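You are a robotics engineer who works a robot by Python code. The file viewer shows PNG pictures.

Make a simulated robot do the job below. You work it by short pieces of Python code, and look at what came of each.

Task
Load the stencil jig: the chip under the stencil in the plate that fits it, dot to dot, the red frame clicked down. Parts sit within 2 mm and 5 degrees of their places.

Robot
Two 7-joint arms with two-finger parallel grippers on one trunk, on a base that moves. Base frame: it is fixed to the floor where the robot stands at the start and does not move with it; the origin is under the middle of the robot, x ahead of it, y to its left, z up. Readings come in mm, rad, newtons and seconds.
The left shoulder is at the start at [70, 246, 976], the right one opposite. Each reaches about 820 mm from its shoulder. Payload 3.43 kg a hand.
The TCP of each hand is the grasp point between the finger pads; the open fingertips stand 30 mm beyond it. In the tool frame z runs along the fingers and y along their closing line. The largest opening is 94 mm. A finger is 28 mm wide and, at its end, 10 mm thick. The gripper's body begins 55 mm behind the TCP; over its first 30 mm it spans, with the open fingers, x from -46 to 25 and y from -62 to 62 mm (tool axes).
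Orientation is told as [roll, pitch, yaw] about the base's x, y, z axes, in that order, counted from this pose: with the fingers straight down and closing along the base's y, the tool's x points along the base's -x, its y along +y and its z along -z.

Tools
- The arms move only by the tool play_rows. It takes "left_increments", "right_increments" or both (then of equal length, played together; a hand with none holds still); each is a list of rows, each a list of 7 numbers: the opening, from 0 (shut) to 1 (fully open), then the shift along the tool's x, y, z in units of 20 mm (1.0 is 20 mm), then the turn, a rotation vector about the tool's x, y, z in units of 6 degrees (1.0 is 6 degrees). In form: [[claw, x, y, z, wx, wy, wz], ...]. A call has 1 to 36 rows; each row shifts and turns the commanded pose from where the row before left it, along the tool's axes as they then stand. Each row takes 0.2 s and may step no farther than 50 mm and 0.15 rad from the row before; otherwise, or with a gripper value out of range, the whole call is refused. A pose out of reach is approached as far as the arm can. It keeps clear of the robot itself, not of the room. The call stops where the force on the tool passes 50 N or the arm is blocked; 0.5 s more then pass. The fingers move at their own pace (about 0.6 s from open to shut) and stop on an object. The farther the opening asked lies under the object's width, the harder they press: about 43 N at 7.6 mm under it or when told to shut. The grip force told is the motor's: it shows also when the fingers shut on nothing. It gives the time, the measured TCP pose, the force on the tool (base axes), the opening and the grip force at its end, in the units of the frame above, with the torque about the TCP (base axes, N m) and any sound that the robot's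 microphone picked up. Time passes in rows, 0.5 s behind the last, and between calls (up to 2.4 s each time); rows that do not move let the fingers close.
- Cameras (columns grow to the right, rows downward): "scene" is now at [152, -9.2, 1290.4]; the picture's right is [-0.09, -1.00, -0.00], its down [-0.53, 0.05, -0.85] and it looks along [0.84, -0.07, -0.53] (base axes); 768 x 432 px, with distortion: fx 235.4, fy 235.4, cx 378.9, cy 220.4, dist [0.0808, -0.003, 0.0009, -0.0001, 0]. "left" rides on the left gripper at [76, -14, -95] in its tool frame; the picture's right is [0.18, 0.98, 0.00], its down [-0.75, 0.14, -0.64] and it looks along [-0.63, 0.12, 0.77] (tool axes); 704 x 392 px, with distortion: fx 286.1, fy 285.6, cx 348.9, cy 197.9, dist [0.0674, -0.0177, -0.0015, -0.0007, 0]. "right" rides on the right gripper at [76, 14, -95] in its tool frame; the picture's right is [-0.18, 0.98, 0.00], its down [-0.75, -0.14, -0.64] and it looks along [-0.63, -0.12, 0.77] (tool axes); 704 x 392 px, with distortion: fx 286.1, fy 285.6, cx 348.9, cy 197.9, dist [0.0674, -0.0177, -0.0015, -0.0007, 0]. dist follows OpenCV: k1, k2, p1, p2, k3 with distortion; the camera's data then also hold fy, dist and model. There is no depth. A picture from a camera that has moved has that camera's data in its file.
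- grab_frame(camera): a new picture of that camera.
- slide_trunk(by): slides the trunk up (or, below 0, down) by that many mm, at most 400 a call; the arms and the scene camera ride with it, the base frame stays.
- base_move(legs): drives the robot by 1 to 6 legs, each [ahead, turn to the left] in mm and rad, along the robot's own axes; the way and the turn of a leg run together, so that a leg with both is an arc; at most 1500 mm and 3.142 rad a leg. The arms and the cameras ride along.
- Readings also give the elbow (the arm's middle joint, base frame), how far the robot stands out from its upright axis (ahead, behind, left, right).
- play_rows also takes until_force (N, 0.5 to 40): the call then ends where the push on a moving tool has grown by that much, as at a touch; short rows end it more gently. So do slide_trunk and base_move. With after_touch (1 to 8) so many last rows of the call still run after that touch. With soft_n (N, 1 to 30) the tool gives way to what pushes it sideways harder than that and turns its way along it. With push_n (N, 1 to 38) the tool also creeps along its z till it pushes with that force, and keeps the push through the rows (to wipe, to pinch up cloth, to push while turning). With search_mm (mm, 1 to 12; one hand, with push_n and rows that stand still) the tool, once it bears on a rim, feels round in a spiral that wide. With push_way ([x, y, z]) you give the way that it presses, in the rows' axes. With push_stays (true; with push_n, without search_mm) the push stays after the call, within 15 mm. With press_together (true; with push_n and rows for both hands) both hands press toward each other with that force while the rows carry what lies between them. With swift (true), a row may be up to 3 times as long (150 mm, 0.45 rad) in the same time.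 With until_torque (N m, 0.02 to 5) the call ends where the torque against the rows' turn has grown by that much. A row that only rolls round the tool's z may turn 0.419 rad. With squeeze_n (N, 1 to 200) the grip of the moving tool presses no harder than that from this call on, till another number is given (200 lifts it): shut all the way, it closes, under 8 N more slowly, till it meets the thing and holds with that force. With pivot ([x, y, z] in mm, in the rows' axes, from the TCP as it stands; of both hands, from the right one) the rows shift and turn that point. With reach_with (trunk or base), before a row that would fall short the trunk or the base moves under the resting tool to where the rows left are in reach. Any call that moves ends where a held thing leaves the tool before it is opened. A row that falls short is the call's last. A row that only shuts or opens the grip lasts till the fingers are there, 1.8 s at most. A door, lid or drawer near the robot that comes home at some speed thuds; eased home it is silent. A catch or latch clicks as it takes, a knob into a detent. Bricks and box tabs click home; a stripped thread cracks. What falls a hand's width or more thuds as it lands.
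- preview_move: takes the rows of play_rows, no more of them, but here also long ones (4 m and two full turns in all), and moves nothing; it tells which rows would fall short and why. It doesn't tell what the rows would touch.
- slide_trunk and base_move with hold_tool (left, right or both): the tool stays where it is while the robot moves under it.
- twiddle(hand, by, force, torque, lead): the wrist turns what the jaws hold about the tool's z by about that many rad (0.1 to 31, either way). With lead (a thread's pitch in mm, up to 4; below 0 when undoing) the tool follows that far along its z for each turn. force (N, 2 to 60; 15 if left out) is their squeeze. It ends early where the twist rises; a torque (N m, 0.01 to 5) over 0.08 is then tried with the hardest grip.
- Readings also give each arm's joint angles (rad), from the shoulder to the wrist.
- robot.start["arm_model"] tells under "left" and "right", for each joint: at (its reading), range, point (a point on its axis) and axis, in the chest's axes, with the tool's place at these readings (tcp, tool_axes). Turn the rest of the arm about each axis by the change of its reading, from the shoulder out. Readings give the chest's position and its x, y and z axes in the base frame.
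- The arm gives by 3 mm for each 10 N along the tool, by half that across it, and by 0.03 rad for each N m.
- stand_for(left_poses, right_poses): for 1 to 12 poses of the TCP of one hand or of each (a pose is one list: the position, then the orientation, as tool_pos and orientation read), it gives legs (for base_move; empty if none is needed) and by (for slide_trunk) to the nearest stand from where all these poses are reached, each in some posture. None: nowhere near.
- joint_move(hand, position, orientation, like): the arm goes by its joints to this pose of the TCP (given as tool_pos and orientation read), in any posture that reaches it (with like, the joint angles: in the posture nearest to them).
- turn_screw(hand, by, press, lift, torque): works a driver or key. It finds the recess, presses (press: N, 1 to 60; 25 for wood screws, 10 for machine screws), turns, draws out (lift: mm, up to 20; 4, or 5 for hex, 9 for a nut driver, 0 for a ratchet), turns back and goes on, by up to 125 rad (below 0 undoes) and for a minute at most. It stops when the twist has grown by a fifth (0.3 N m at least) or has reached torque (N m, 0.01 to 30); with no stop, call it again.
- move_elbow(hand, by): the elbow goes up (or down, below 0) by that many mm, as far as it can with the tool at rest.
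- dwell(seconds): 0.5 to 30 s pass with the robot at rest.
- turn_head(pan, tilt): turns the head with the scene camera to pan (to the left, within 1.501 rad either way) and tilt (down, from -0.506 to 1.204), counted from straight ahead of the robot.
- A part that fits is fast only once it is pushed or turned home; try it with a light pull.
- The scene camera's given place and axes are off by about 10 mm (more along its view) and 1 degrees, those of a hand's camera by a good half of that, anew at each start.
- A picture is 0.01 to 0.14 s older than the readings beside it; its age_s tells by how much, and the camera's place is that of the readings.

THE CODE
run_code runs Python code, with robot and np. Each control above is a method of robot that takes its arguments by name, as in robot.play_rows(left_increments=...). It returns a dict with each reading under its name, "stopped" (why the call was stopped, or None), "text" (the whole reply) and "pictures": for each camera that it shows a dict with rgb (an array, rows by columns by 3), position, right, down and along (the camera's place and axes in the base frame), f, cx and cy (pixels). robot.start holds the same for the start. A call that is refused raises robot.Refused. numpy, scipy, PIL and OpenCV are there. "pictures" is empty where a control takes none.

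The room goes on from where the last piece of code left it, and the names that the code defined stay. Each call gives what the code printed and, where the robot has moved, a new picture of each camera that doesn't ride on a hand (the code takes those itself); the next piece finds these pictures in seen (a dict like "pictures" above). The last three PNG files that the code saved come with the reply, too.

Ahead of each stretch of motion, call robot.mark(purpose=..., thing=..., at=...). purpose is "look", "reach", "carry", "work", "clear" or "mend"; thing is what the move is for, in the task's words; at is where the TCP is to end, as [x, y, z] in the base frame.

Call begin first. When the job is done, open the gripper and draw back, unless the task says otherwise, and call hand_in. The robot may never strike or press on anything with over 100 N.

Request:
begin()

```text
The code runs in /workdir/runs/start0.
t: 0.0
left_tool_pos: [566.4, 143.3, 1144.5]
left_orientation: [0.0, -0.001, -0.001]
left_wrist_force: [-0.3, 0.5, -0.5]
left_torque: [0.01, 0.02, 0.02]
left_width: 94.1
left_finger_force: 0.1
left_joint angles: [2.447, -0.072, 0.379, 0.496, 0.836, -2.569, 1.3]
left_elbow: [274.3, 217.2, 1181.5]
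right_tool_pos: [306.1, -188.0, 1073.9]
right_orientation: [0.0, -0.001, 0.0]
right_wrist_force: [0.5, 0.4, 1.1]
right_torque: [0.02, 0.02, 0.01]
right_width: 94.0
right_finger_force: 0.0
right_joint angles: [2.679, 0.951, 1.328, 2.046, 1.55, 2.388, -2.889]
right_elbow: [159.7, -466.4, 1146.2]
trunk travel left (down, up): [-556.0, 284.0]
robot x, y, heading: [-0.8, 0.8, -0.003]
stands out: [620.0, 272.0, 309.0, 535.0]
chest position: [0.5, -0.3, 975.5]
chest axes: [[1.0, 0.0, -0.0001], [0.0, 1.0, 0.0001], [0.0001, -0.0001, 1.0]]
head pan, tilt: [-0.089, 0.564]
at 0 s; pictures: scene
```

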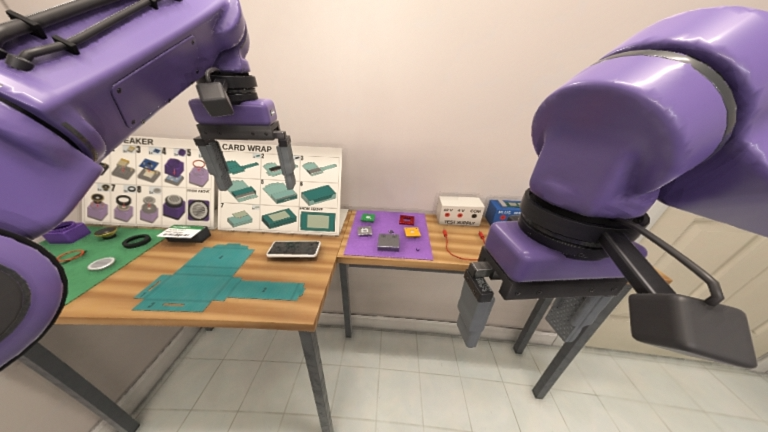

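```python
from PIL import Image
import cv2, json
print(robot.start.keys())
for k,v in robot.start.items():
    if k not in('pictures','text'): print(k, v)
def save(p,name,crop=None,s=1):
    im=Image.fromarray(p['rgb'])
    if crop: im=im.crop(crop)
    if s!=1: im=im.resize((int(im.width*s),int(im.height*s)),Image.LANCZOS)
    im.save(name)
ps=robot.start['pictures']['scene']
print({k:v for k,v in ps.items() if k!='rgb'})
save(ps,'a.png',(330,180,530,290),6)
for c in ('left','right'):
    r=robot.grab_frame(camera=c)
    p=r['pictures'][c]
    print({k:v for k,v in p.items() if k!='rgb'})
    save(p,c+'.png')
```

```text
dict_keys(['stopped', 'text', 't', 'left_tool_pos', 'left_orientation', 'left_wrist_force', 'left_torque', 'left_width', 'left_finger_force', 'left_joint angles', 'left_elbow', 'right_tool_pos', 'right_orientation', 'right_wrist_force', 'right_torque', 'right_width', 'right_finger_force', 'right_joint angles', 'right_elbow', 'trunk travel left (down, up)', 'robot x, y, heading', 'stands out', 'chest position', 'chest axes', 'head pan, tilt', 'pictures', 'arm_model'])
stopped None
t 0.0
left_tool_pos [566.4, 143.3, 1144.5]
left_orientation [0.0, -0.001, -0.001]
left_wrist_force [-0.3, 0.5, -0.5]
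left_torque [0.01, 0.02, 0.02]
left_width 94.1
left_finger_force 0.1
left_joint angles [2.447, -0.072, 0.379, 0.496, 0.836, -2.569, 1.3]
left_elbow [274.3, 217.2, 1181.5]
right_tool_pos [306.1, -188.0, 1073.9]
right_orientation [0.0, -0.001, 0.0]
right_wrist_force [0.5, 0.4, 1.1]
right_torque [0.02, 0.02, 0.01]
right_width 94.0
right_finger_force 0.0
right_joint angles [2.679, 0.951, 1.328, 2.046, 1.55, 2.388, -2.889]
right_elbow [159.7, -466.4, 1146.2]
trunk travel left (down, up) [-556.0, 284.0]
robot x, y, heading [-0.8, 0.8, -0.003]
stands out [620.0, 272.0, 309.0, 535.0]
chest position [0.5, -0.3, 975.5]
chest axes [[1.0, 0.0, -0.0001], [0.0, 1.0, 0.0001], [0.0001, -0.0001, 1.0]]
head pan, tilt [-0.089, 0.564]
arm_model {'left': {'at': [2.44625, -0.07138, 0.37874, 0.49602, 0.83654, -2.56965, 1.29957], 'range': [[-1.15192, 2.96706], [-0.40143, 2.56563], [-2.56563, 2.56563], [0.03491, 2.51327], [-2.86234, 2.86234], [-2.86234, 2.86234], [-3.00197, 3.00197]], 'point': [[69.9, 177.2, 0.1], [69.9, 246.4, 0.1], [125.4, 240.2, 66.6], [275.5, 214.8, 203.6], [362.0, 197.9, 271.2], [565.2, 143.8, 357.8], [565.2, 143.8, 302.8]], 'axis': [[0.0, -1.0, 0.0001], [-0.7679, 0.0001, 0.6406], [-0.6389, 0.0712, -0.766], [0.3264, 0.9267, -0.1861], [-0.8935, 0.2382, -0.3808], [-0.8346, -0.2318, 0.4997], [-0.0005, 0.0, 1.0]], 'slides': [False, False, False, False, False, False, False], 'tcp': [565.3, 143.8, 167.8], 'tool_axes': [[-1.0, 0.0003, -0.0005], [0.0003, 1.0, 0.0], [0.0005, 0.0, -1.0]]}, 'right': {'at': [2.67838, 0.95173, 1.32785, 2.04553, 1.54968, 2.38674, -2.88852], 'range': [[-1.15192, 2.96706], [-0.40143, 2.56563], [-2.56563, 2.56563], [0.03491, 2.51327], [-2.86234, 2.86234], [-2.86234, 2.86234], [-3.00197, 3.00197]], 'point': [[69.9, -177.0, 0.1], [69.9, -246.2, 0.1], [92.4, -316.9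, 45.2], [161.8, -465.3, 168.2], [217.7, -385.6, 221.8], [305.7, -187.0, 289.1], [305.7, -187.0, 234.1]], 'axis': [[0.0, -1.0, 0.0001], [0.8947, 0.0, -0.4467], [0.2592, -0.8143, 0.5193], [-0.7809, 0.1396, 0.6088], [0.3869, 0.8733, 0.296], [-0.2167, 0.8383, -0.5003], [0.0002, -0.0001, -1.0]], 'slides': [False, False, False, False, False, False, False], 'tcp': [305.8, -187.0, 99.1], 'tool_axes': [[-1.0, 0.0001, -0.0002], [0.0, 1.0, -0.0001], [0.0002, -0.0001, -1.0]]}}
{'position': array([ 152. ,   -9.2, 1290.4]), 'right': array([-8.870e-02, -9.961e-01, -1.000e-04]), 'down': array([-0.532 ,  0.0474, -0.8454]), 'along': array([ 0.8421, -0.0749, -0.5341]), 'f': 235.4, 'cx': 378.9, 'cy': 220.4, 'fy': 235.4, 'dist': array([ 0.0808, -0.003 ,  0.0009, -0.0001,  0.    ]), 'model': 'radial', 'age_s': 0.035}
{'position': array([ 489. ,  129.8, 1238.5]), 'right': array([-1.847e-01,  9.828e-01,  2.000e-04]), 'down': array([0.7535, 0.1416, 0.642 ]), 'along': array([ 0.631 ,  0.1187, -0.7667]), 'f': 286.1, 'cx': 348.9, 'cy': 197.9, 'fy': 285.6, 'dist': array([ 0.0674, -0.0177, -0.0015, -0.0007,  0.    ]), 'model': 'radial', 'age_s': 0.031}
{'position': array([ 230.3, -173.3, 1168.9]), 'right': array([ 1.851e-01,  9.827e-01, -5.000e-04]), 'down': array([ 0.7536, -0.1415,  0.642 ]), 'along': array([ 0.6308, -0.1192, -0.7667]), 'f': 286.1, 'cx': 348.9, 'cy': 197.9, 'fy': 285.6, 'dist': array([ 0.0674, -0.0177, -0.0015, -0.0007,  0.    ]), 'model': 'radial', 'age_s': 0.048}
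at 0 s; pictures: a.png, left.png, right.png
```

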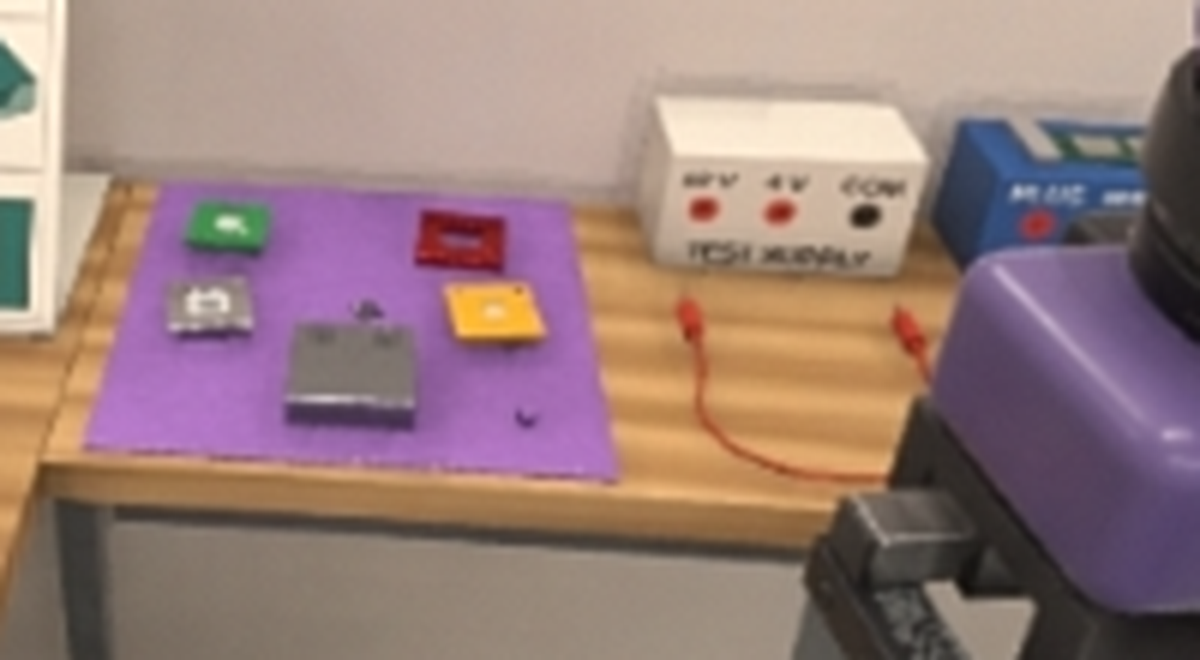

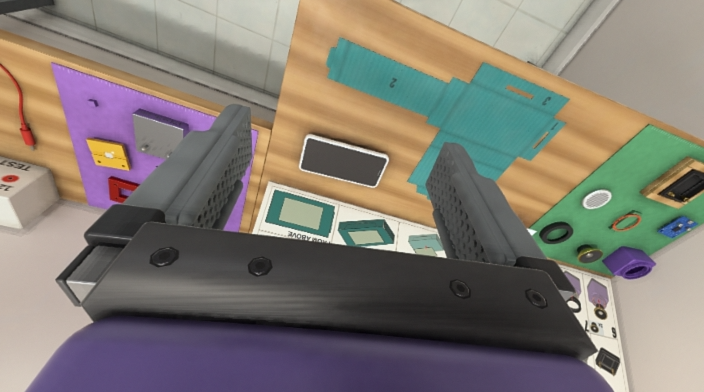

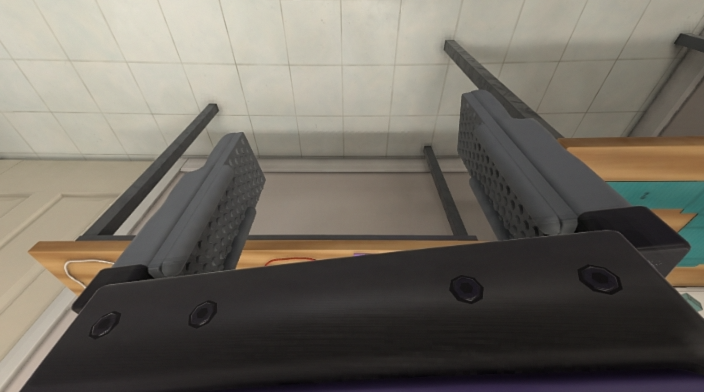

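```python
def K(p): return np.array([[p['f'],0,p['cx']],[0,p.get('fy',p['f']),p['cy']],[0,0,1.]])
def ray(p,uv):
    u=cv2.undistortPointsIter(np.array([[uv]],float),K(p),np.array(p['dist'],float),None,None,(cv2.TERM_CRITERIA_COUNT|cv2.TERM_CRITERIA_EPS,50,1e-9))[0,0]
    d=u[0]*np.array(p['right'])+u[1]*np.array(p['down'])+np.array(p['along'])
    return np.array(p['position'],float),d/np.linalg.norm(d)
def onz(p,uv,z):
    o,d=ray(p,uv); return o+d*(z-o[2])/d[2]
def tri(obs):
    A=np.zeros((3,3));b=np.zeros(3)
    rs=[ray(p,uv) for p,uv in obs]
    for o,d in rs:
        M=np.eye(3)-np.outer(d,d);A+=M;b+=M@o
    x=np.linalg.solve(A,b)
    return x,[np.linalg.norm(np.cross(x-o,d)) for o,d in rs]
def proj(p,X):
    X=np.atleast_2d(np.array(X,float))
    R=np.array([p['right'],p['down'],p['along']])
    Xc=(X-p['position'])@R.T
    return cv2.projectPoints(Xc,np.zeros(3),np.zeros(3),K(p),np.array(p['dist'],float))[0][:,0]
pl=robot.grab_frame(camera='left')['pictures']['left']
save(pl,'a.png',(30,40,280,240),5)
for n,a,b in [('mat FL',(330+85/6,180+447/6),(258,131)),('mat FR',(330+620/6,180+480/6),(51,63)),('yellow',(330+495/6,180+312/6),(109,154)),('small',(330+526/6,180+416/6),(94,102)),('phone',(294,249),(344,161))]:
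    print(n,tri([(ps,a),(pl,b)]))
```

```text
mat FL (array([713.67038483,  38.65750614, 825.69493761]), [np.float64(10.588142113678371), np.float64(10.588142113678362)])
mat FR (array([ 673.07710619, -223.14248166,  819.23769616]), [np.float64(8.431649539818201), np.float64(8.431649539818155)])
yellow (array([ 791.65610329, -183.34945406,  839.6811347 ]), [np.float64(7.543533612923995), np.float64(7.543533612924075)])
small (array([ 714.390776  , -184.28524881,  827.66303433]), [np.float64(7.4036716481755915), np.float64(7.40367164817562)])
phone (array([728.70540423, 180.11077131, 845.97587821]), [np.float64(13.943108192926926), np.float64(13.943108192926994)])
at 0 s; pictures: a.png
```

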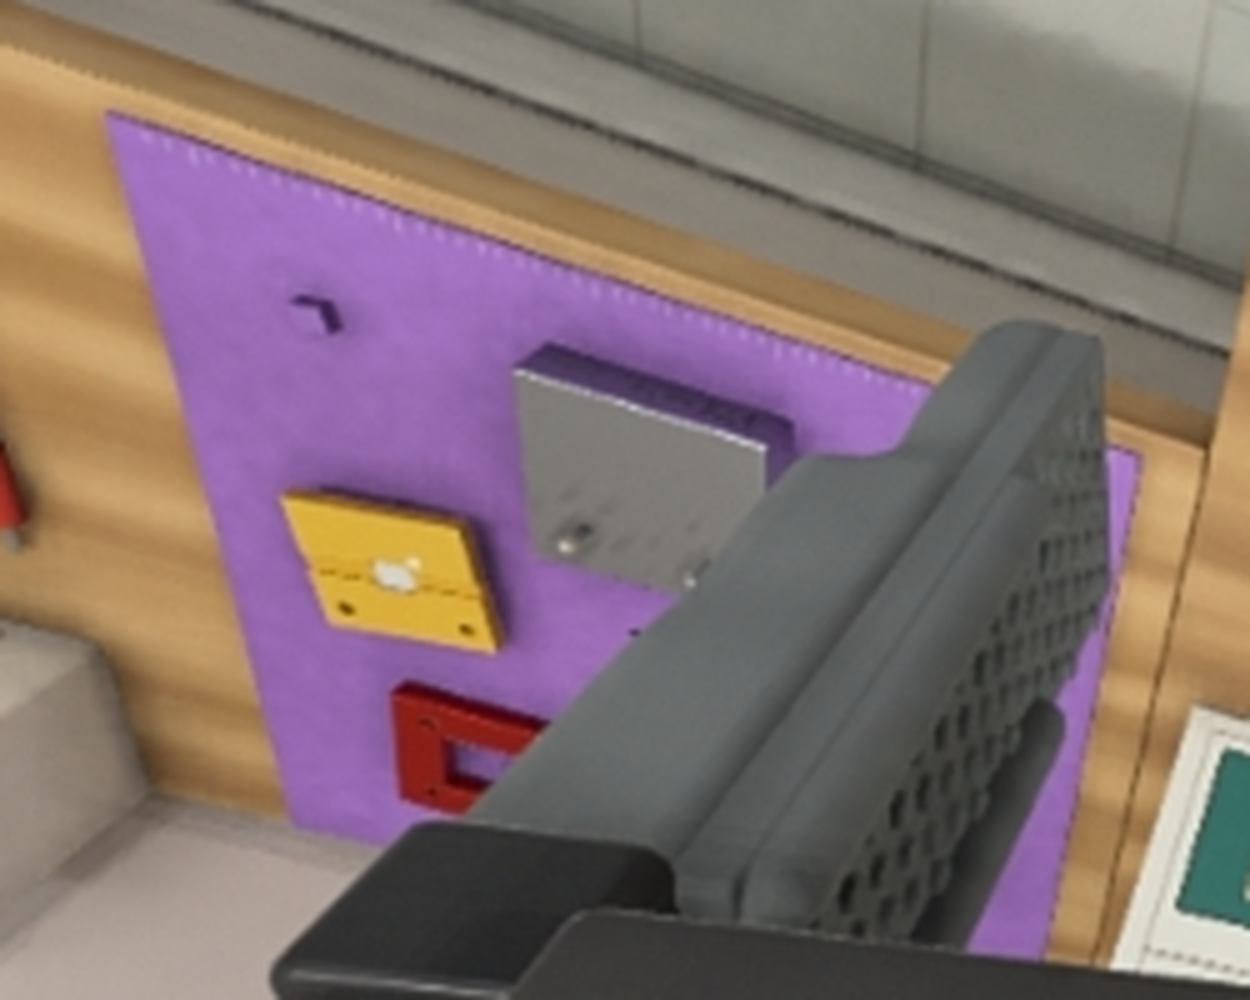

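```python
Z=822
def S(x,y): return (330+x/6,180+y/6)
for n,uv in [('matFL',S(85,447)),('matFR',S(620,480)),('matBL',S(160,183)),('matBR',S(570,203)),('Ltable FR',(316,324)),('Ltable FL',(60,319)),('Ltable BR',(350,210)),('table FL',S(42,460)),('supply FL',S(655,262)),('supply FR',S(895,275))]:
    print(n,onz(ps,uv,Z).round())
for n,uv in [('green',S(230,225)),('stencil',S(210,303)),('red',S(460,238)),('yellow',S(495,312)),('jig',S(352,360)),('chip?',S(368,308)),('small',S(526,412))]:
    print(n,onz(ps,uv,Z+12).round())
for n,uv in [('leg back',(348,336)),('leg R',(540,396)),('leg R back',(519,352)),('leg L',(132,428))]:
    print(n,onz(ps,uv,0).round())
print(onz(ps,(306,332),780))
save(ps,'a.png',None,2)
```

```text
matFL [708.  47. 822.]
matFR [ 660. -214.  822.]
matBL [972.   7. 822.]
matBR [ 922. -258.  822.]
Ltable FR [484.  98. 822.]
Ltable FL [567. 623. 822.]
Ltable BR [978.  33. 822.]
table FL [700.  68. 822.]
supply FL [ 849. -291.  822.]
supply FR [ 823. -426.  822.]
green [895. -36. 834.]
stencil [812. -20. 834.]
red [ 868. -174.  834.]
yellow [ 789. -179.  834.]
jig [752. -94. 834.]
chip? [ 799. -109.  834.]
small [ 701. -176.  834.]
leg back [972.  95.   0.]
leg R [ 629. -789.    0.]
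leg R back [ 818. -815.    0.]
leg L [696. 956.   0.]
[495.86265894 127.59889336 780.        ]
at 0 s; pictures: a.png
```

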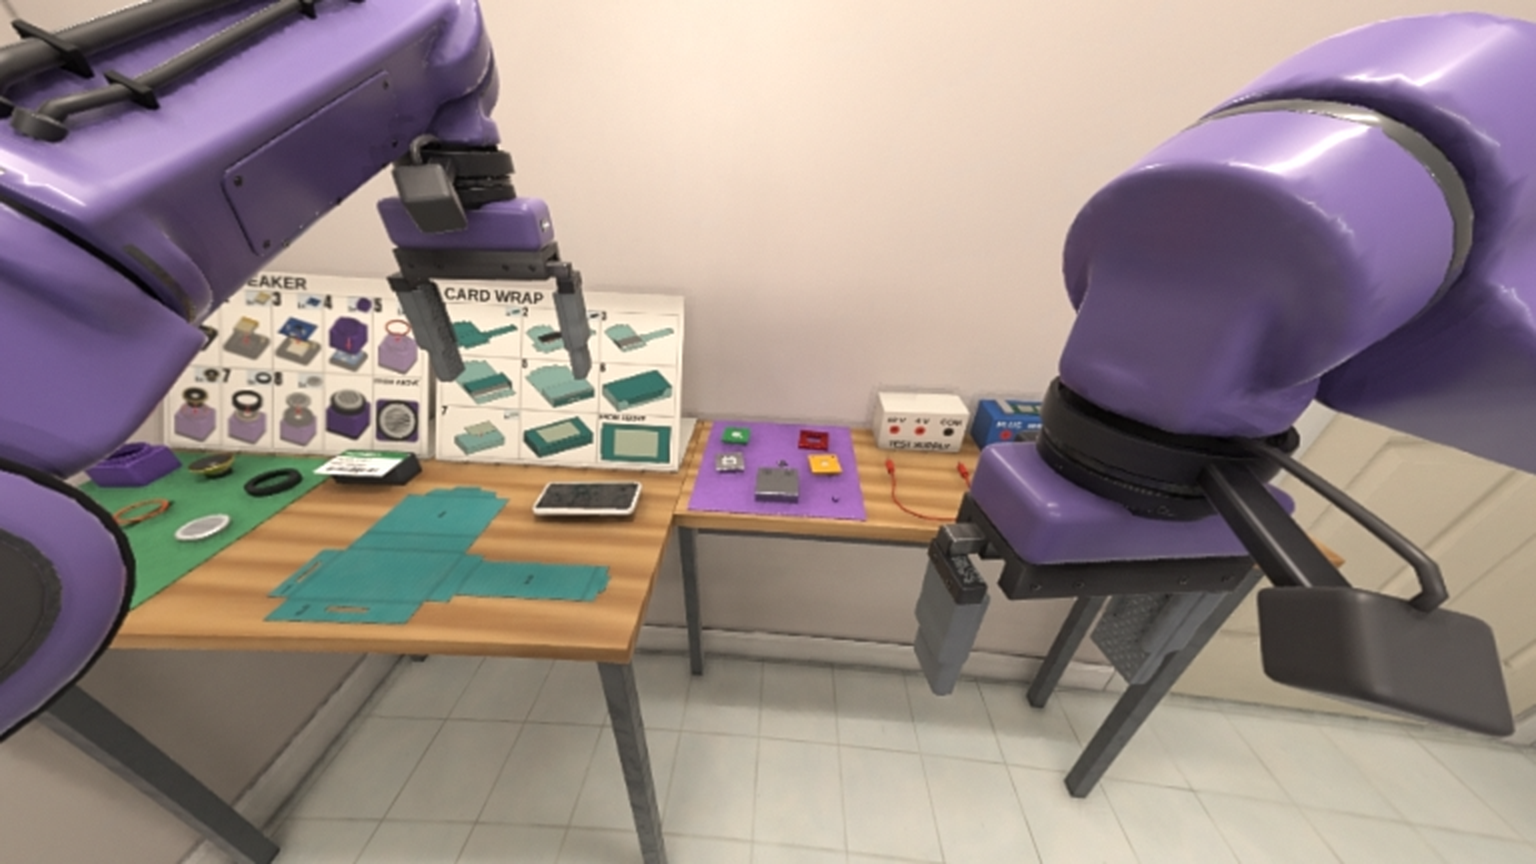

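```python
from scipy.spatial.transform import Rotation as Rot
R0=np.diag([-1.,1,-1])
def Rof(o): return Rot.from_euler('xyz',o).as_matrix()@R0
def oof(R): return Rot.from_matrix(R@R0.T).as_euler('xyz')
poses=[[895,-36,860,0,0,-0.17],[812,-20,860,0,0,-0.17],[868,-174,860,0,0,-0.17],[789,-179,860,0,0,-0.17],[752,-94,870,0,0,-0.17],[799,-109,860,0,0,1.4],[895,-36,930,0,0,-0.17],[868,-174,930,0,0,-0.17]]
for h in('left_poses','right_poses'):
    r=robot.stand_for(**{h:poses}); print(h,r['text'])
print(robot.preview_move(left_increments=[[1,6,0,8,0,0,0]])['text'])
```

```text
left_poses legs: [[0.0, -0.541], [437.3, 0.0], [0.0, 0.541]]
by: 0.0
right_poses legs: [[0.0, 0.321], [237.2, 0.0], [0.0, 0.202]]
by: 0.0
every row is in reach
at 0 s; pictures: scene
```

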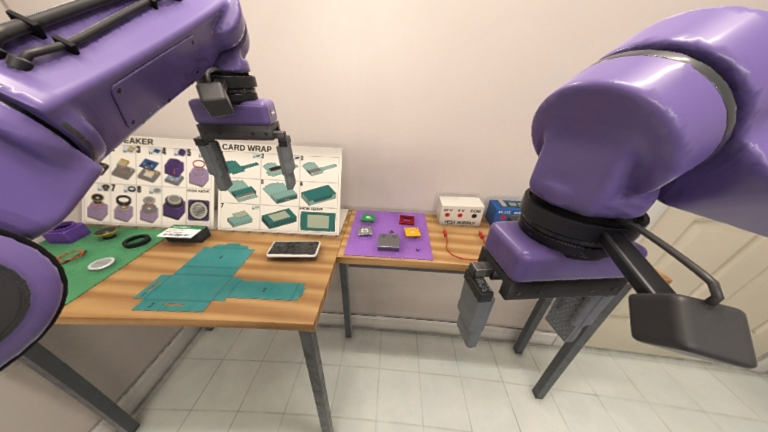

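```python
from scipy.optimize import least_squares
AM=robot.start['arm_model']
def fk(h,q,full=False):
    m=AM[h];R=np.eye(3);t=np.zeros(3);pts=[]
    for i in range(7):
        a=np.array(m['axis'][i]);a=a/np.linalg.norm(a);p=np.array(m['point'][i])
        pts.append(R@p+t)
        Ri=Rot.from_rotvec(a*(q[i]-m['at'][i])).as_matrix()
        t=R@(p-Ri@p)+t;R=R@Ri
    P=R@np.array(m['tcp'])+t;Rt=R@np.array(m['tool_axes']).T
    return (P,Rt,pts) if full else (P,Rt)
def ik(h,P,R,q0,w=0.5):
    rg=np.array(AM[h]['range'])
    def f(q):
        p,r=fk(h,q)
        return np.r_[p-P,200*Rot.from_matrix(r@R.T).as_rotvec(),w*(q-q0)]
    s=least_squares(f,np.clip(q0,rg[:,0]+.051,rg[:,1]-.051),bounds=(rg[:,0]+.05,rg[:,1]-.05))
    return s.x,np.linalg.norm(s.fun[:6])
def tochest(P,R,b,z=975.5):
    Rb=Rot.from_euler('z',b[2]).as_matrix()
    return Rb.T@(np.array(P)-[b[0],b[1],z]),Rb.T@R
q0=np.array(AM['left']['at'])
for b in [(300,-215,-.17),(340,-220,-.17)]:
    print(b)
    for ps_ in poses:
        P,R=tochest(ps_[:3],Rof(ps_[3:]),b)
        q,e=ik('left',P,R,q0)
        print(ps_,q.round(2),round(e,1),fk('left',q,True)[2][3].round())
```

```text
(300, -215, -0.17)
[895, -36, 860, 0, 0, -0.17] [ 2.53  0.3   0.19  1.53 -0.06 -1.26  0.55] 0.0 [253. 325. 212.]
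[812, -20, 860, 0, 0, -0.17] [ 2.77  0.49  0.21  1.91 -0.31 -1.19  0.72] 0.0 [191. 377. 230.]
[868, -174, 860, 0, 0, -0.17] [ 2.51 -0.04  0.27  1.48  0.2  -1.23  0.65] 0.0 [263. 226. 217.]
[789, -179, 860, 0, 0, -0.17] [ 2.72 -0.03  0.34  1.82  0.15 -1.08  0.7 ] 0.0 [213. 228. 253.]
[752, -94, 870, 0, 0, -0.17] [ 2.88  0.28  0.29  2.08 -0.13 -1.08  0.78] 0.0 [169. 318. 264.]
[799, -109, 860, 0, 0, 1.4] [ 2.8  -0.35 -0.05  1.89  0.73 -1.11  1.69] 0.0 [189. 148. 247.]
[895, -36, 930, 0, 0, -0.17] [ 2.62  0.31  0.23  1.45  0.02 -1.48  0.62] 0.0 [234. 328. 226.]
[868, -174, 930, 0, 0, -0.17] [ 2.6  -0.01  0.3   1.4   0.26 -1.44  0.73] 0.0 [244. 234. 233.]
(340, -220, -0.17)
[895, -36, 860, 0, 0, -0.17] [ 2.65  0.37  0.2   1.72 -0.17 -1.21  0.62] 0.0 [224. 346. 226.]
[812, -20, 860, 0, 0, -0.17] [ 2.88  0.62  0.21  2.08 -0.43 -1.23  0.86] 0.0 [161. 409. 224.]
[868, -174, 860, 0, 0, -0.17] [ 2.63 -0.01  0.3   1.68  0.15 -1.14  0.67] 0.0 [237. 234. 238.]
[789, -179, 860, 0, 0, -0.17] [ 2.82 -0.    0.38  1.97  0.13 -1.02  0.73] 0.0 [187. 234. 266.]
[752, -94, 870, 0, 0, -0.17] [ 2.92  0.51  0.39  2.23 -0.35 -1.17  1.05] 0.0 [154. 377. 246.]
[799, -109, 860, 0, 0, 1.4] [ 2.92 -0.16  0.1   2.05  0.44 -1.    1.86] 0.0 [162. 198. 272.]
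[895, -36, 930, 0, 0, -0.17] [ 2.74  0.4   0.26  1.64 -0.08 -1.44  0.69] 0.0 [202. 351. 237.]
[868, -174, 930, 0, 0, -0.17] [ 2.72  0.03  0.34  1.6   0.21 -1.37  0.76] 0.0 [215. 245. 253.]
at 0 s; pictures: none, as the robot has not moved
```

```python
ST=dict(robot.start)
def upd(r):
    global ST
    ST.update({k:v for k,v in r.items() if k!='pictures'}); return r
def cur(h='left'): return np.array(ST[h+'_tool_pos'],float),Rof(ST[h+'_orientation'])
def show(r=None,h='left'):
    print('stopped:',ST['stopped'],'| t',ST['t'],'| pos',ST[h+'_tool_pos'],'ori',ST[h+'_orientation'],'F',ST[h+'_wrist_force'],'T',ST[h+'_torque'],'w',ST[h+'_width'],'gf',ST[h+'_finger_force'])
    if r is not None:
        for l in r['text'].split('\n'):
            if not l.startswith(('t:','left_tool','left_ori','left_wrist','left_torque','left_width','left_finger','right_','left_elbow','trunk','stands','chest','head')): print('   ',l)
def rows_from(P,R,seq):
    rows=[]
    for (Pn,Rn,g) in seq:
        d=R.T@(Pn-P)/20; w=Rot.from_matrix(R.T@Rn).as_rotvec()/np.radians(6)
        rows.append([float(np.clip(g,0,1))]+[float(x) for x in d]+[float(x) for x in w]); P,R=Pn,Rn
    return rows
def path(pts,Rend,g0,g1,v=35,wv=0.11,P0=None,Rs=None,rad=25,rwin=(0,1),gwin=(0,1),nmin=3):
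    """smooth path through via points with rounded corners, eased timing"""
    if P0 is None: P0,Rs=cur()
    W=[np.array(P0,float)]+[np.array(p,float) for p in pts]
    D=[W[0]]
    for i in range(1,len(W)-1):
        a,b,c=W[i-1],W[i],W[i+1]
        r1=min(rad,np.linalg.norm(b-a)/2);r2=min(rad,np.linalg.norm(c-b)/2)
        s=b+(a-b)/np.linalg.norm(a-b)*r1;e=b+(c-b)/np.linalg.norm(c-b)*r2
        for t in np.linspace(0,1,15): D.append((1-t)**2*s+2*t*(1-t)*b+t*t*e)
    D.append(W[-1]);D=np.array(D)
    L=np.r_[0,np.cumsum(np.linalg.norm(np.diff(D,axis=0),axis=1)+1e-9)]
    rv=Rot.from_matrix(Rend@Rs.T).as_rotvec()
    n=int(max(nmin,np.ceil(1.35*L[-1]/v),np.ceil(1.35*np.linalg.norm(rv)/wv/(rwin[1]-rwin[0]))))
    tt=np.linspace(0,1,401);vv=np.minimum(1,np.minimum(tt,1-tt)/0.25+0.05);ss=np.cumsum(vv);ss=(ss-ss[0])/(ss[-1]-ss[0])
    seq=[]
    for k in range(1,n+1):
        s=np.interp(k/n,tt,ss)
        P=np.array([np.interp(s*L[-1],L,D[:,j]) for j in range(3)])
        u=np.clip((s-rwin[0])/(rwin[1]-rwin[0]),0,1)
        ug=np.clip((s-gwin[0])/(gwin[1]-gwin[0]),0,1)
        seq.append((P,Rot.from_rotvec(rv*u).as_matrix()@Rs,g1 if ug>0 else g0))
    return rows_from(P0,Rs,seq)
def play(rows,**k):
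    r=upd(robot.play_rows(left_increments=rows,**k)); show(r); return r
robot.mark(purpose='reach',thing='parts of the stencil jig on the purple mat',at=[760,-105,990])
rows=path([[456,180,990]],Rof([0,0,0]),1,1)
print(len(rows),robot.preview_move(left_increments=rows)['text'])
r=play(rows)
th=np.arctan2(-205,280);L=np.hypot(205,280)
r=upd(robot.base_move(legs=[[0,float(th)],[float(L),0],[0,float(-0.17-th)]]));show(r)
```

```text
8 every row is in reach
stopped: None | t 2.3 | pos [457.2, 180.7, 989.2] ori [0.0, -0.002, -0.001] F [-0.2, 0.1, 0.2] T [-0.01, 0.0, -0.03] w 94.1 gf 0.2
    left_joint angles: [2.964, 0.194, 0.33, 1.775, 0.187, -1.504, 0.813]
    left joints allow a turn about the tool's z of: [5.236, -2.094]
    robot x, y, heading: [-0.8, 0.8, -0.003]
stopped: None | t 7.7 | pos [757.9, -101.4, 989.0] ori [0.001, 0.001, -0.17] F [0.6, 0.4, 0.3] T [0.02, -0.02, 0.01] w 94.1 gf 0.1
    left_joint angles: [2.958, 0.206, 0.339, 1.773, 0.175, -1.508, 0.824]
    robot x, y, heading: [277.0, -204.3, -0.167]
at 8 s; pictures: scene
```

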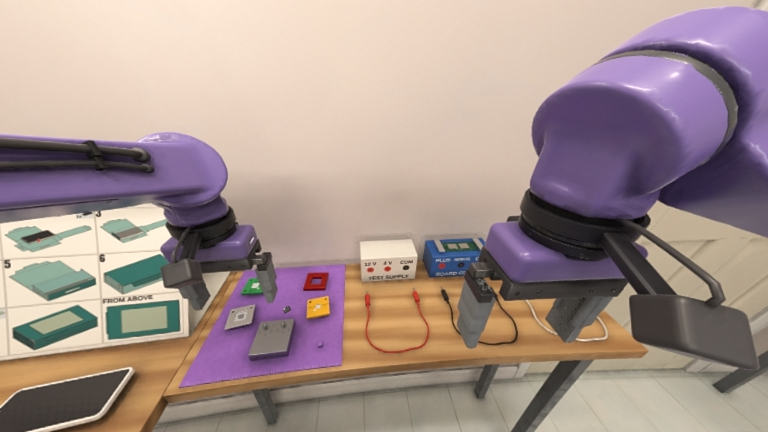

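```python
def grab(c='left',n=1):
    ims=[]
    for i in range(n):
        r=robot.grab_frame(camera=c);p=r['pictures'][c];ims.append(p['rgb'].astype(float))
    p=dict(p);p['rgb']=np.mean(ims,0).round().astype(np.uint8)
    P,R=cur();p['P']=P;p['R']=R
    return p
S1=grab('scene',6);L1=grab('left',6)
save(S1,'a.png',(200,255,360,385),7)
Image.fromarray(L1['rgb']).rotate(180).resize((1408,784),Image.LANCZOS).save('b.png')
print(robot.grab_frame(camera='left')['text'])
```

```text
taken
at 8 s; pictures: a.png, b.png
```

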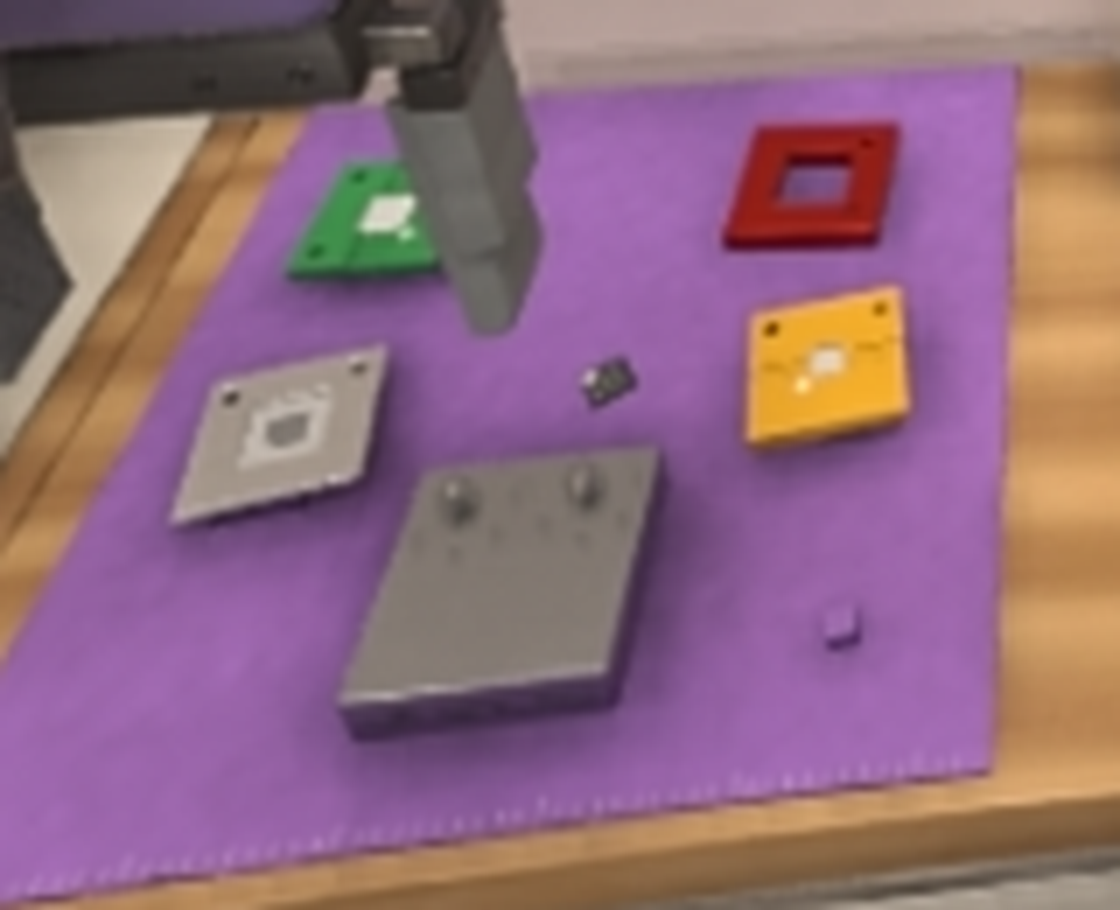

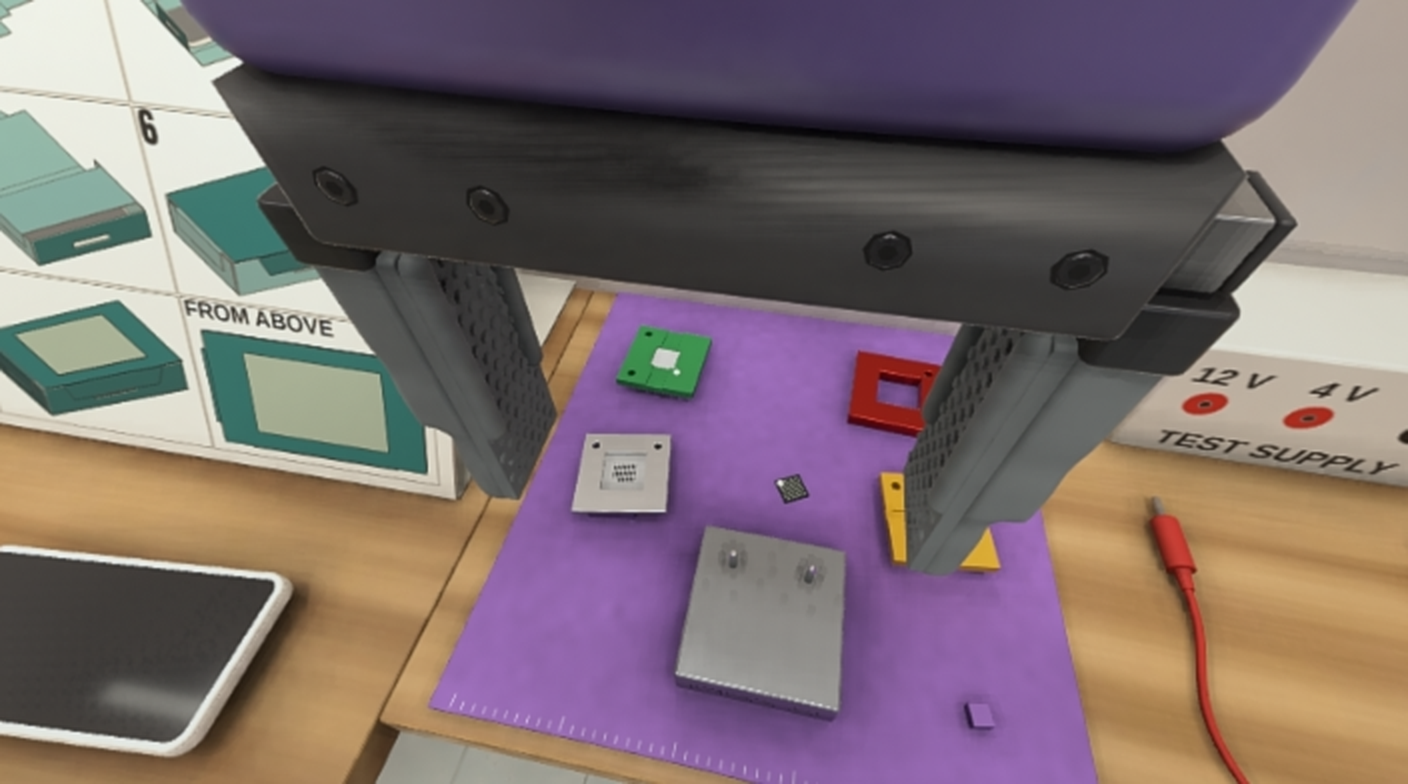

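```python
def up(p,name,box,s):
    # box in upright (rotated 180) pixel-edge coords
    im=Image.fromarray(p['rgb']).rotate(180).crop(box)
    im.resize((im.width*s,im.height*s),Image.BICUBIC).save(name)
up(L1,'a.png',(275,150,515,380),5)
def ortho(p,c,z,half=40,s=10,yaw=0):
    # top view on plane z, image up = +x (rotated by yaw), right = -y
    n=int(2*half*s);g=(np.arange(n)+.5)/s-half
    U,V=np.meshgrid(g,g)
    a=-V;b=-U
    X=np.stack([c[0]+a*np.cos(yaw)-b*np.sin(yaw),c[1]+a*np.sin(yaw)+b*np.cos(yaw),np.full_like(a,z)],-1).reshape(-1,3)
    uv=projf(p,X).reshape(n,n,2).astype(np.float32)
    return cv2.remap(p['rgb'],uv[...,0],uv[...,1],cv2.INTER_CUBIC)
def projf(p,X):
    X=np.atleast_2d(np.array(X,float))
    R=np.array([p['right'],p['down'],p['along']])
    Xc=(X-p['position'])@R.T
    x=Xc[:,0]/Xc[:,2];y=Xc[:,1]/Xc[:,2];r2=x*x+y*y
    k1,k2,p1,p2,k3=p['dist']
    d=1+k1*r2+k2*r2*r2+k3*r2**3
    xd=x*d+2*p1*x*y+p2*(r2+2*x*x);yd=y*d+p1*(r2+2*y*y)+2*p2*x*y
    return np.stack([p['f']*xd+p['cx'],p['fy']*yd+p['cy']],-1)
def U2(x,y): return (703.5-x/2,391.5-y/2)
def S2(x,y): return (199.5+x/7,254.5+y/7)
for n,a,b in [('chip',U2(792,488),S2(608,381)),('green',U2(665,359),S2(388,214)),('stencil',U2(624,473),S2(286,429)),('small',U2(980,714),S2(842,621)),('jigFL',U2(677,676),S2(342,703)),('jigFR',U2(837,706),S2(612,668)),('jigBL',U2(707,528),S2(421,468)),('jigBR',U2(846,551),S2(660,448)),('yelFR',U2(998,568),S2(909,410)),('redBL',U2(857,352),S2(757,126))]:
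    x,e=tri([(L1,a),(S1,b)]);print(n,x.round(1),np.round(e,1))
Image.fromarray(ortho(L1,(815,-105),835,140,4,-0.17)).save('b.png')
Image.fromarray(ortho(S1,(815,-105),835,140,4,-0.17)).save('c.png')
```

```text
chip [ 803.  -134.1  861.1] [7.1 7.1]
green [826.8 -82.4 920.4] [4.5 4.5]
stencil [794.5 -60.  882.9] [10.3 10.3]
small [ 723.7 -198.1  837.4] [7.8 7.8]
jigFL [728.8 -81.5 852.5] [11.4 11.4]
jigFR [ 721.7 -142.1  847.7] [9.3 9.3]
jigBL [773.3 -94.9 879.5] [9.3 9.3]
jigBR [ 772.3 -151.8  865.1] [7.8 7.8]
yelFR [ 776.3 -219.2  848.4] [5.5 5.5]
redBL [ 883.4 -175.7  870.7] [1.1 1.1]
at 8 s; pictures: a.png, b.png, c.png
```

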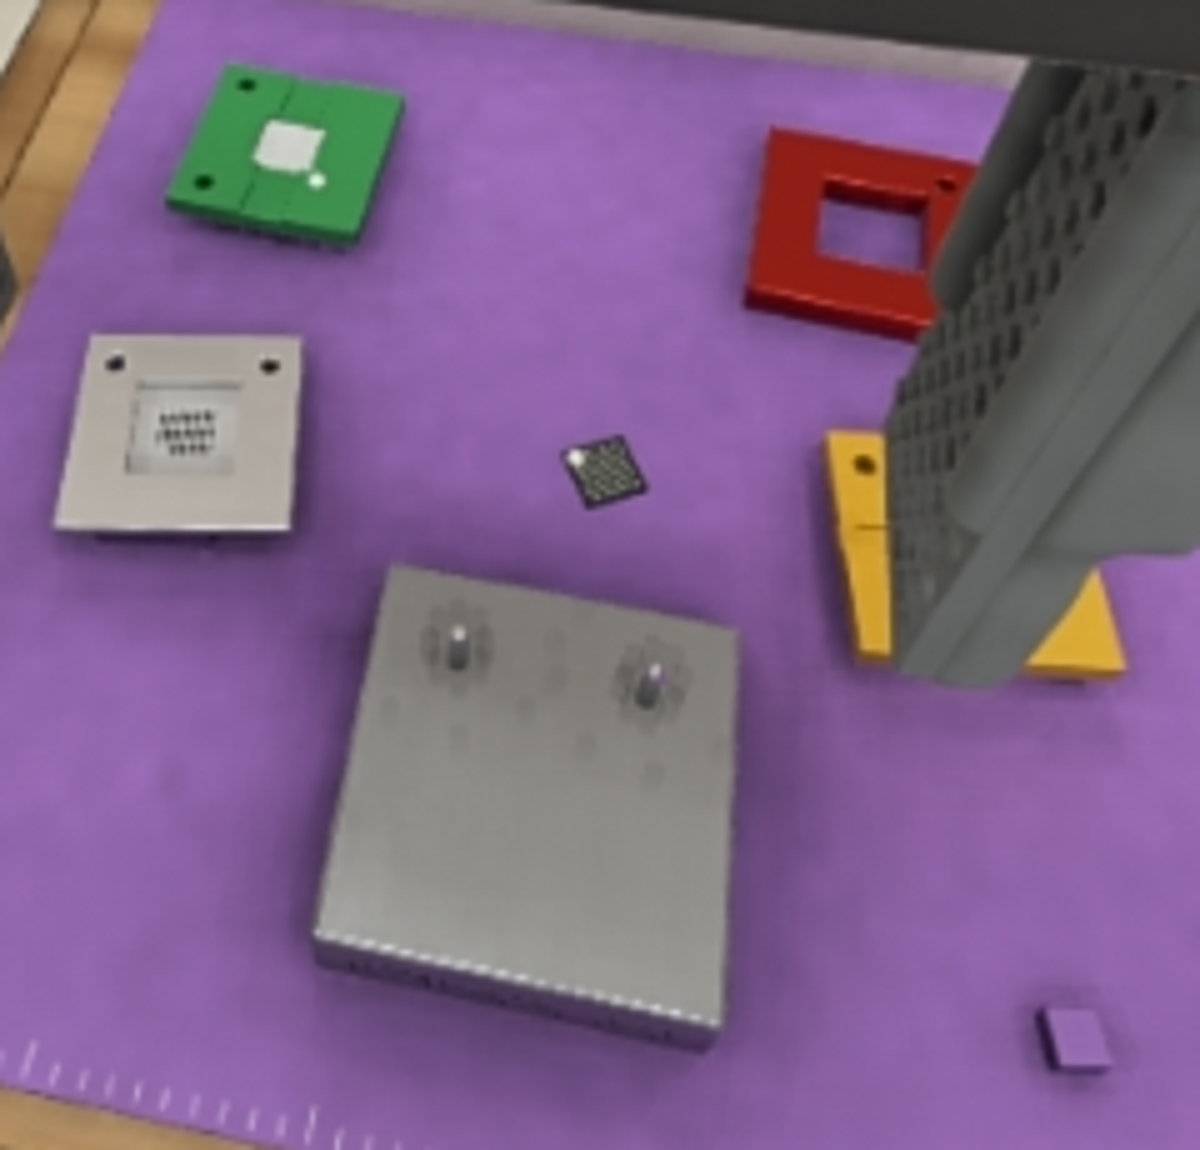

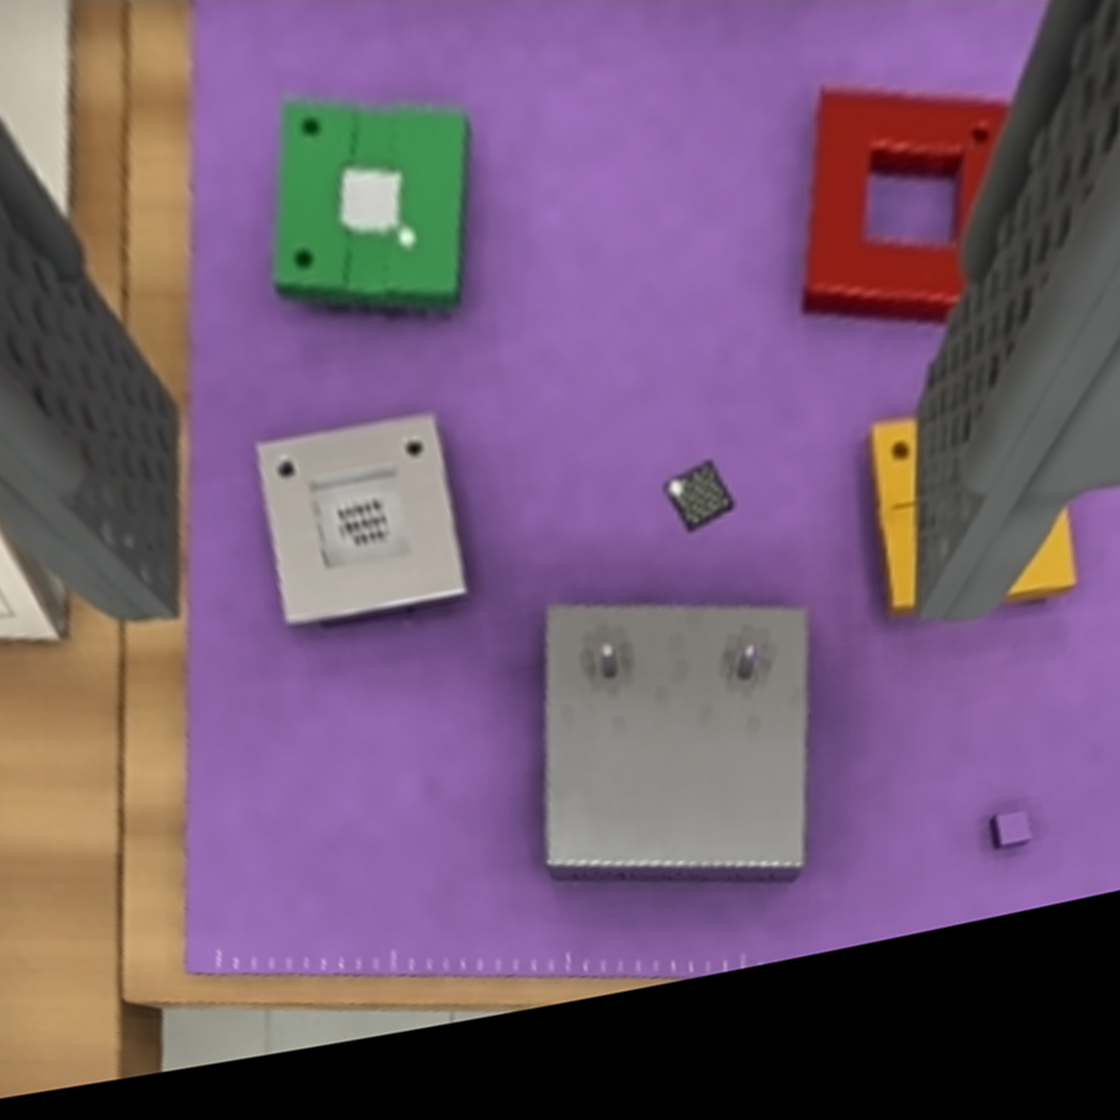

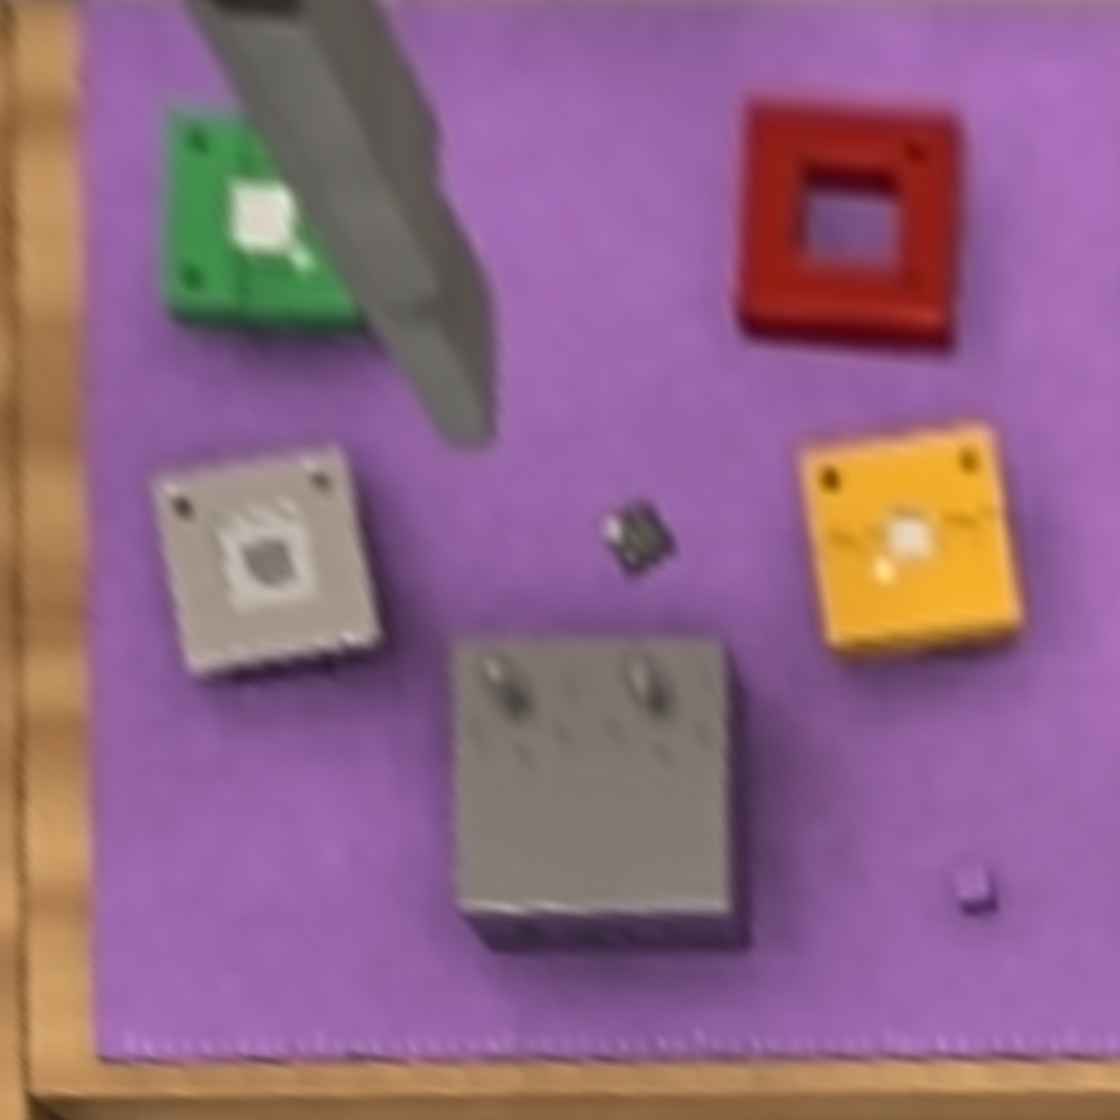

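```python
S0=robot.start['pictures']['scene']
save(S0,'a.png',(290,130,400,350),5)
save(S1,'b.png',(120,170,300,432),4)
save(L1,'c.png',(180,80,520,290),4)
print(S1['position'],L1['position'])
```

```text
[ 426.  -236.2 1290.3] [ 679.8 -103.4 1085.8]
at 8 s; pictures: a.png, b.png, c.png
```

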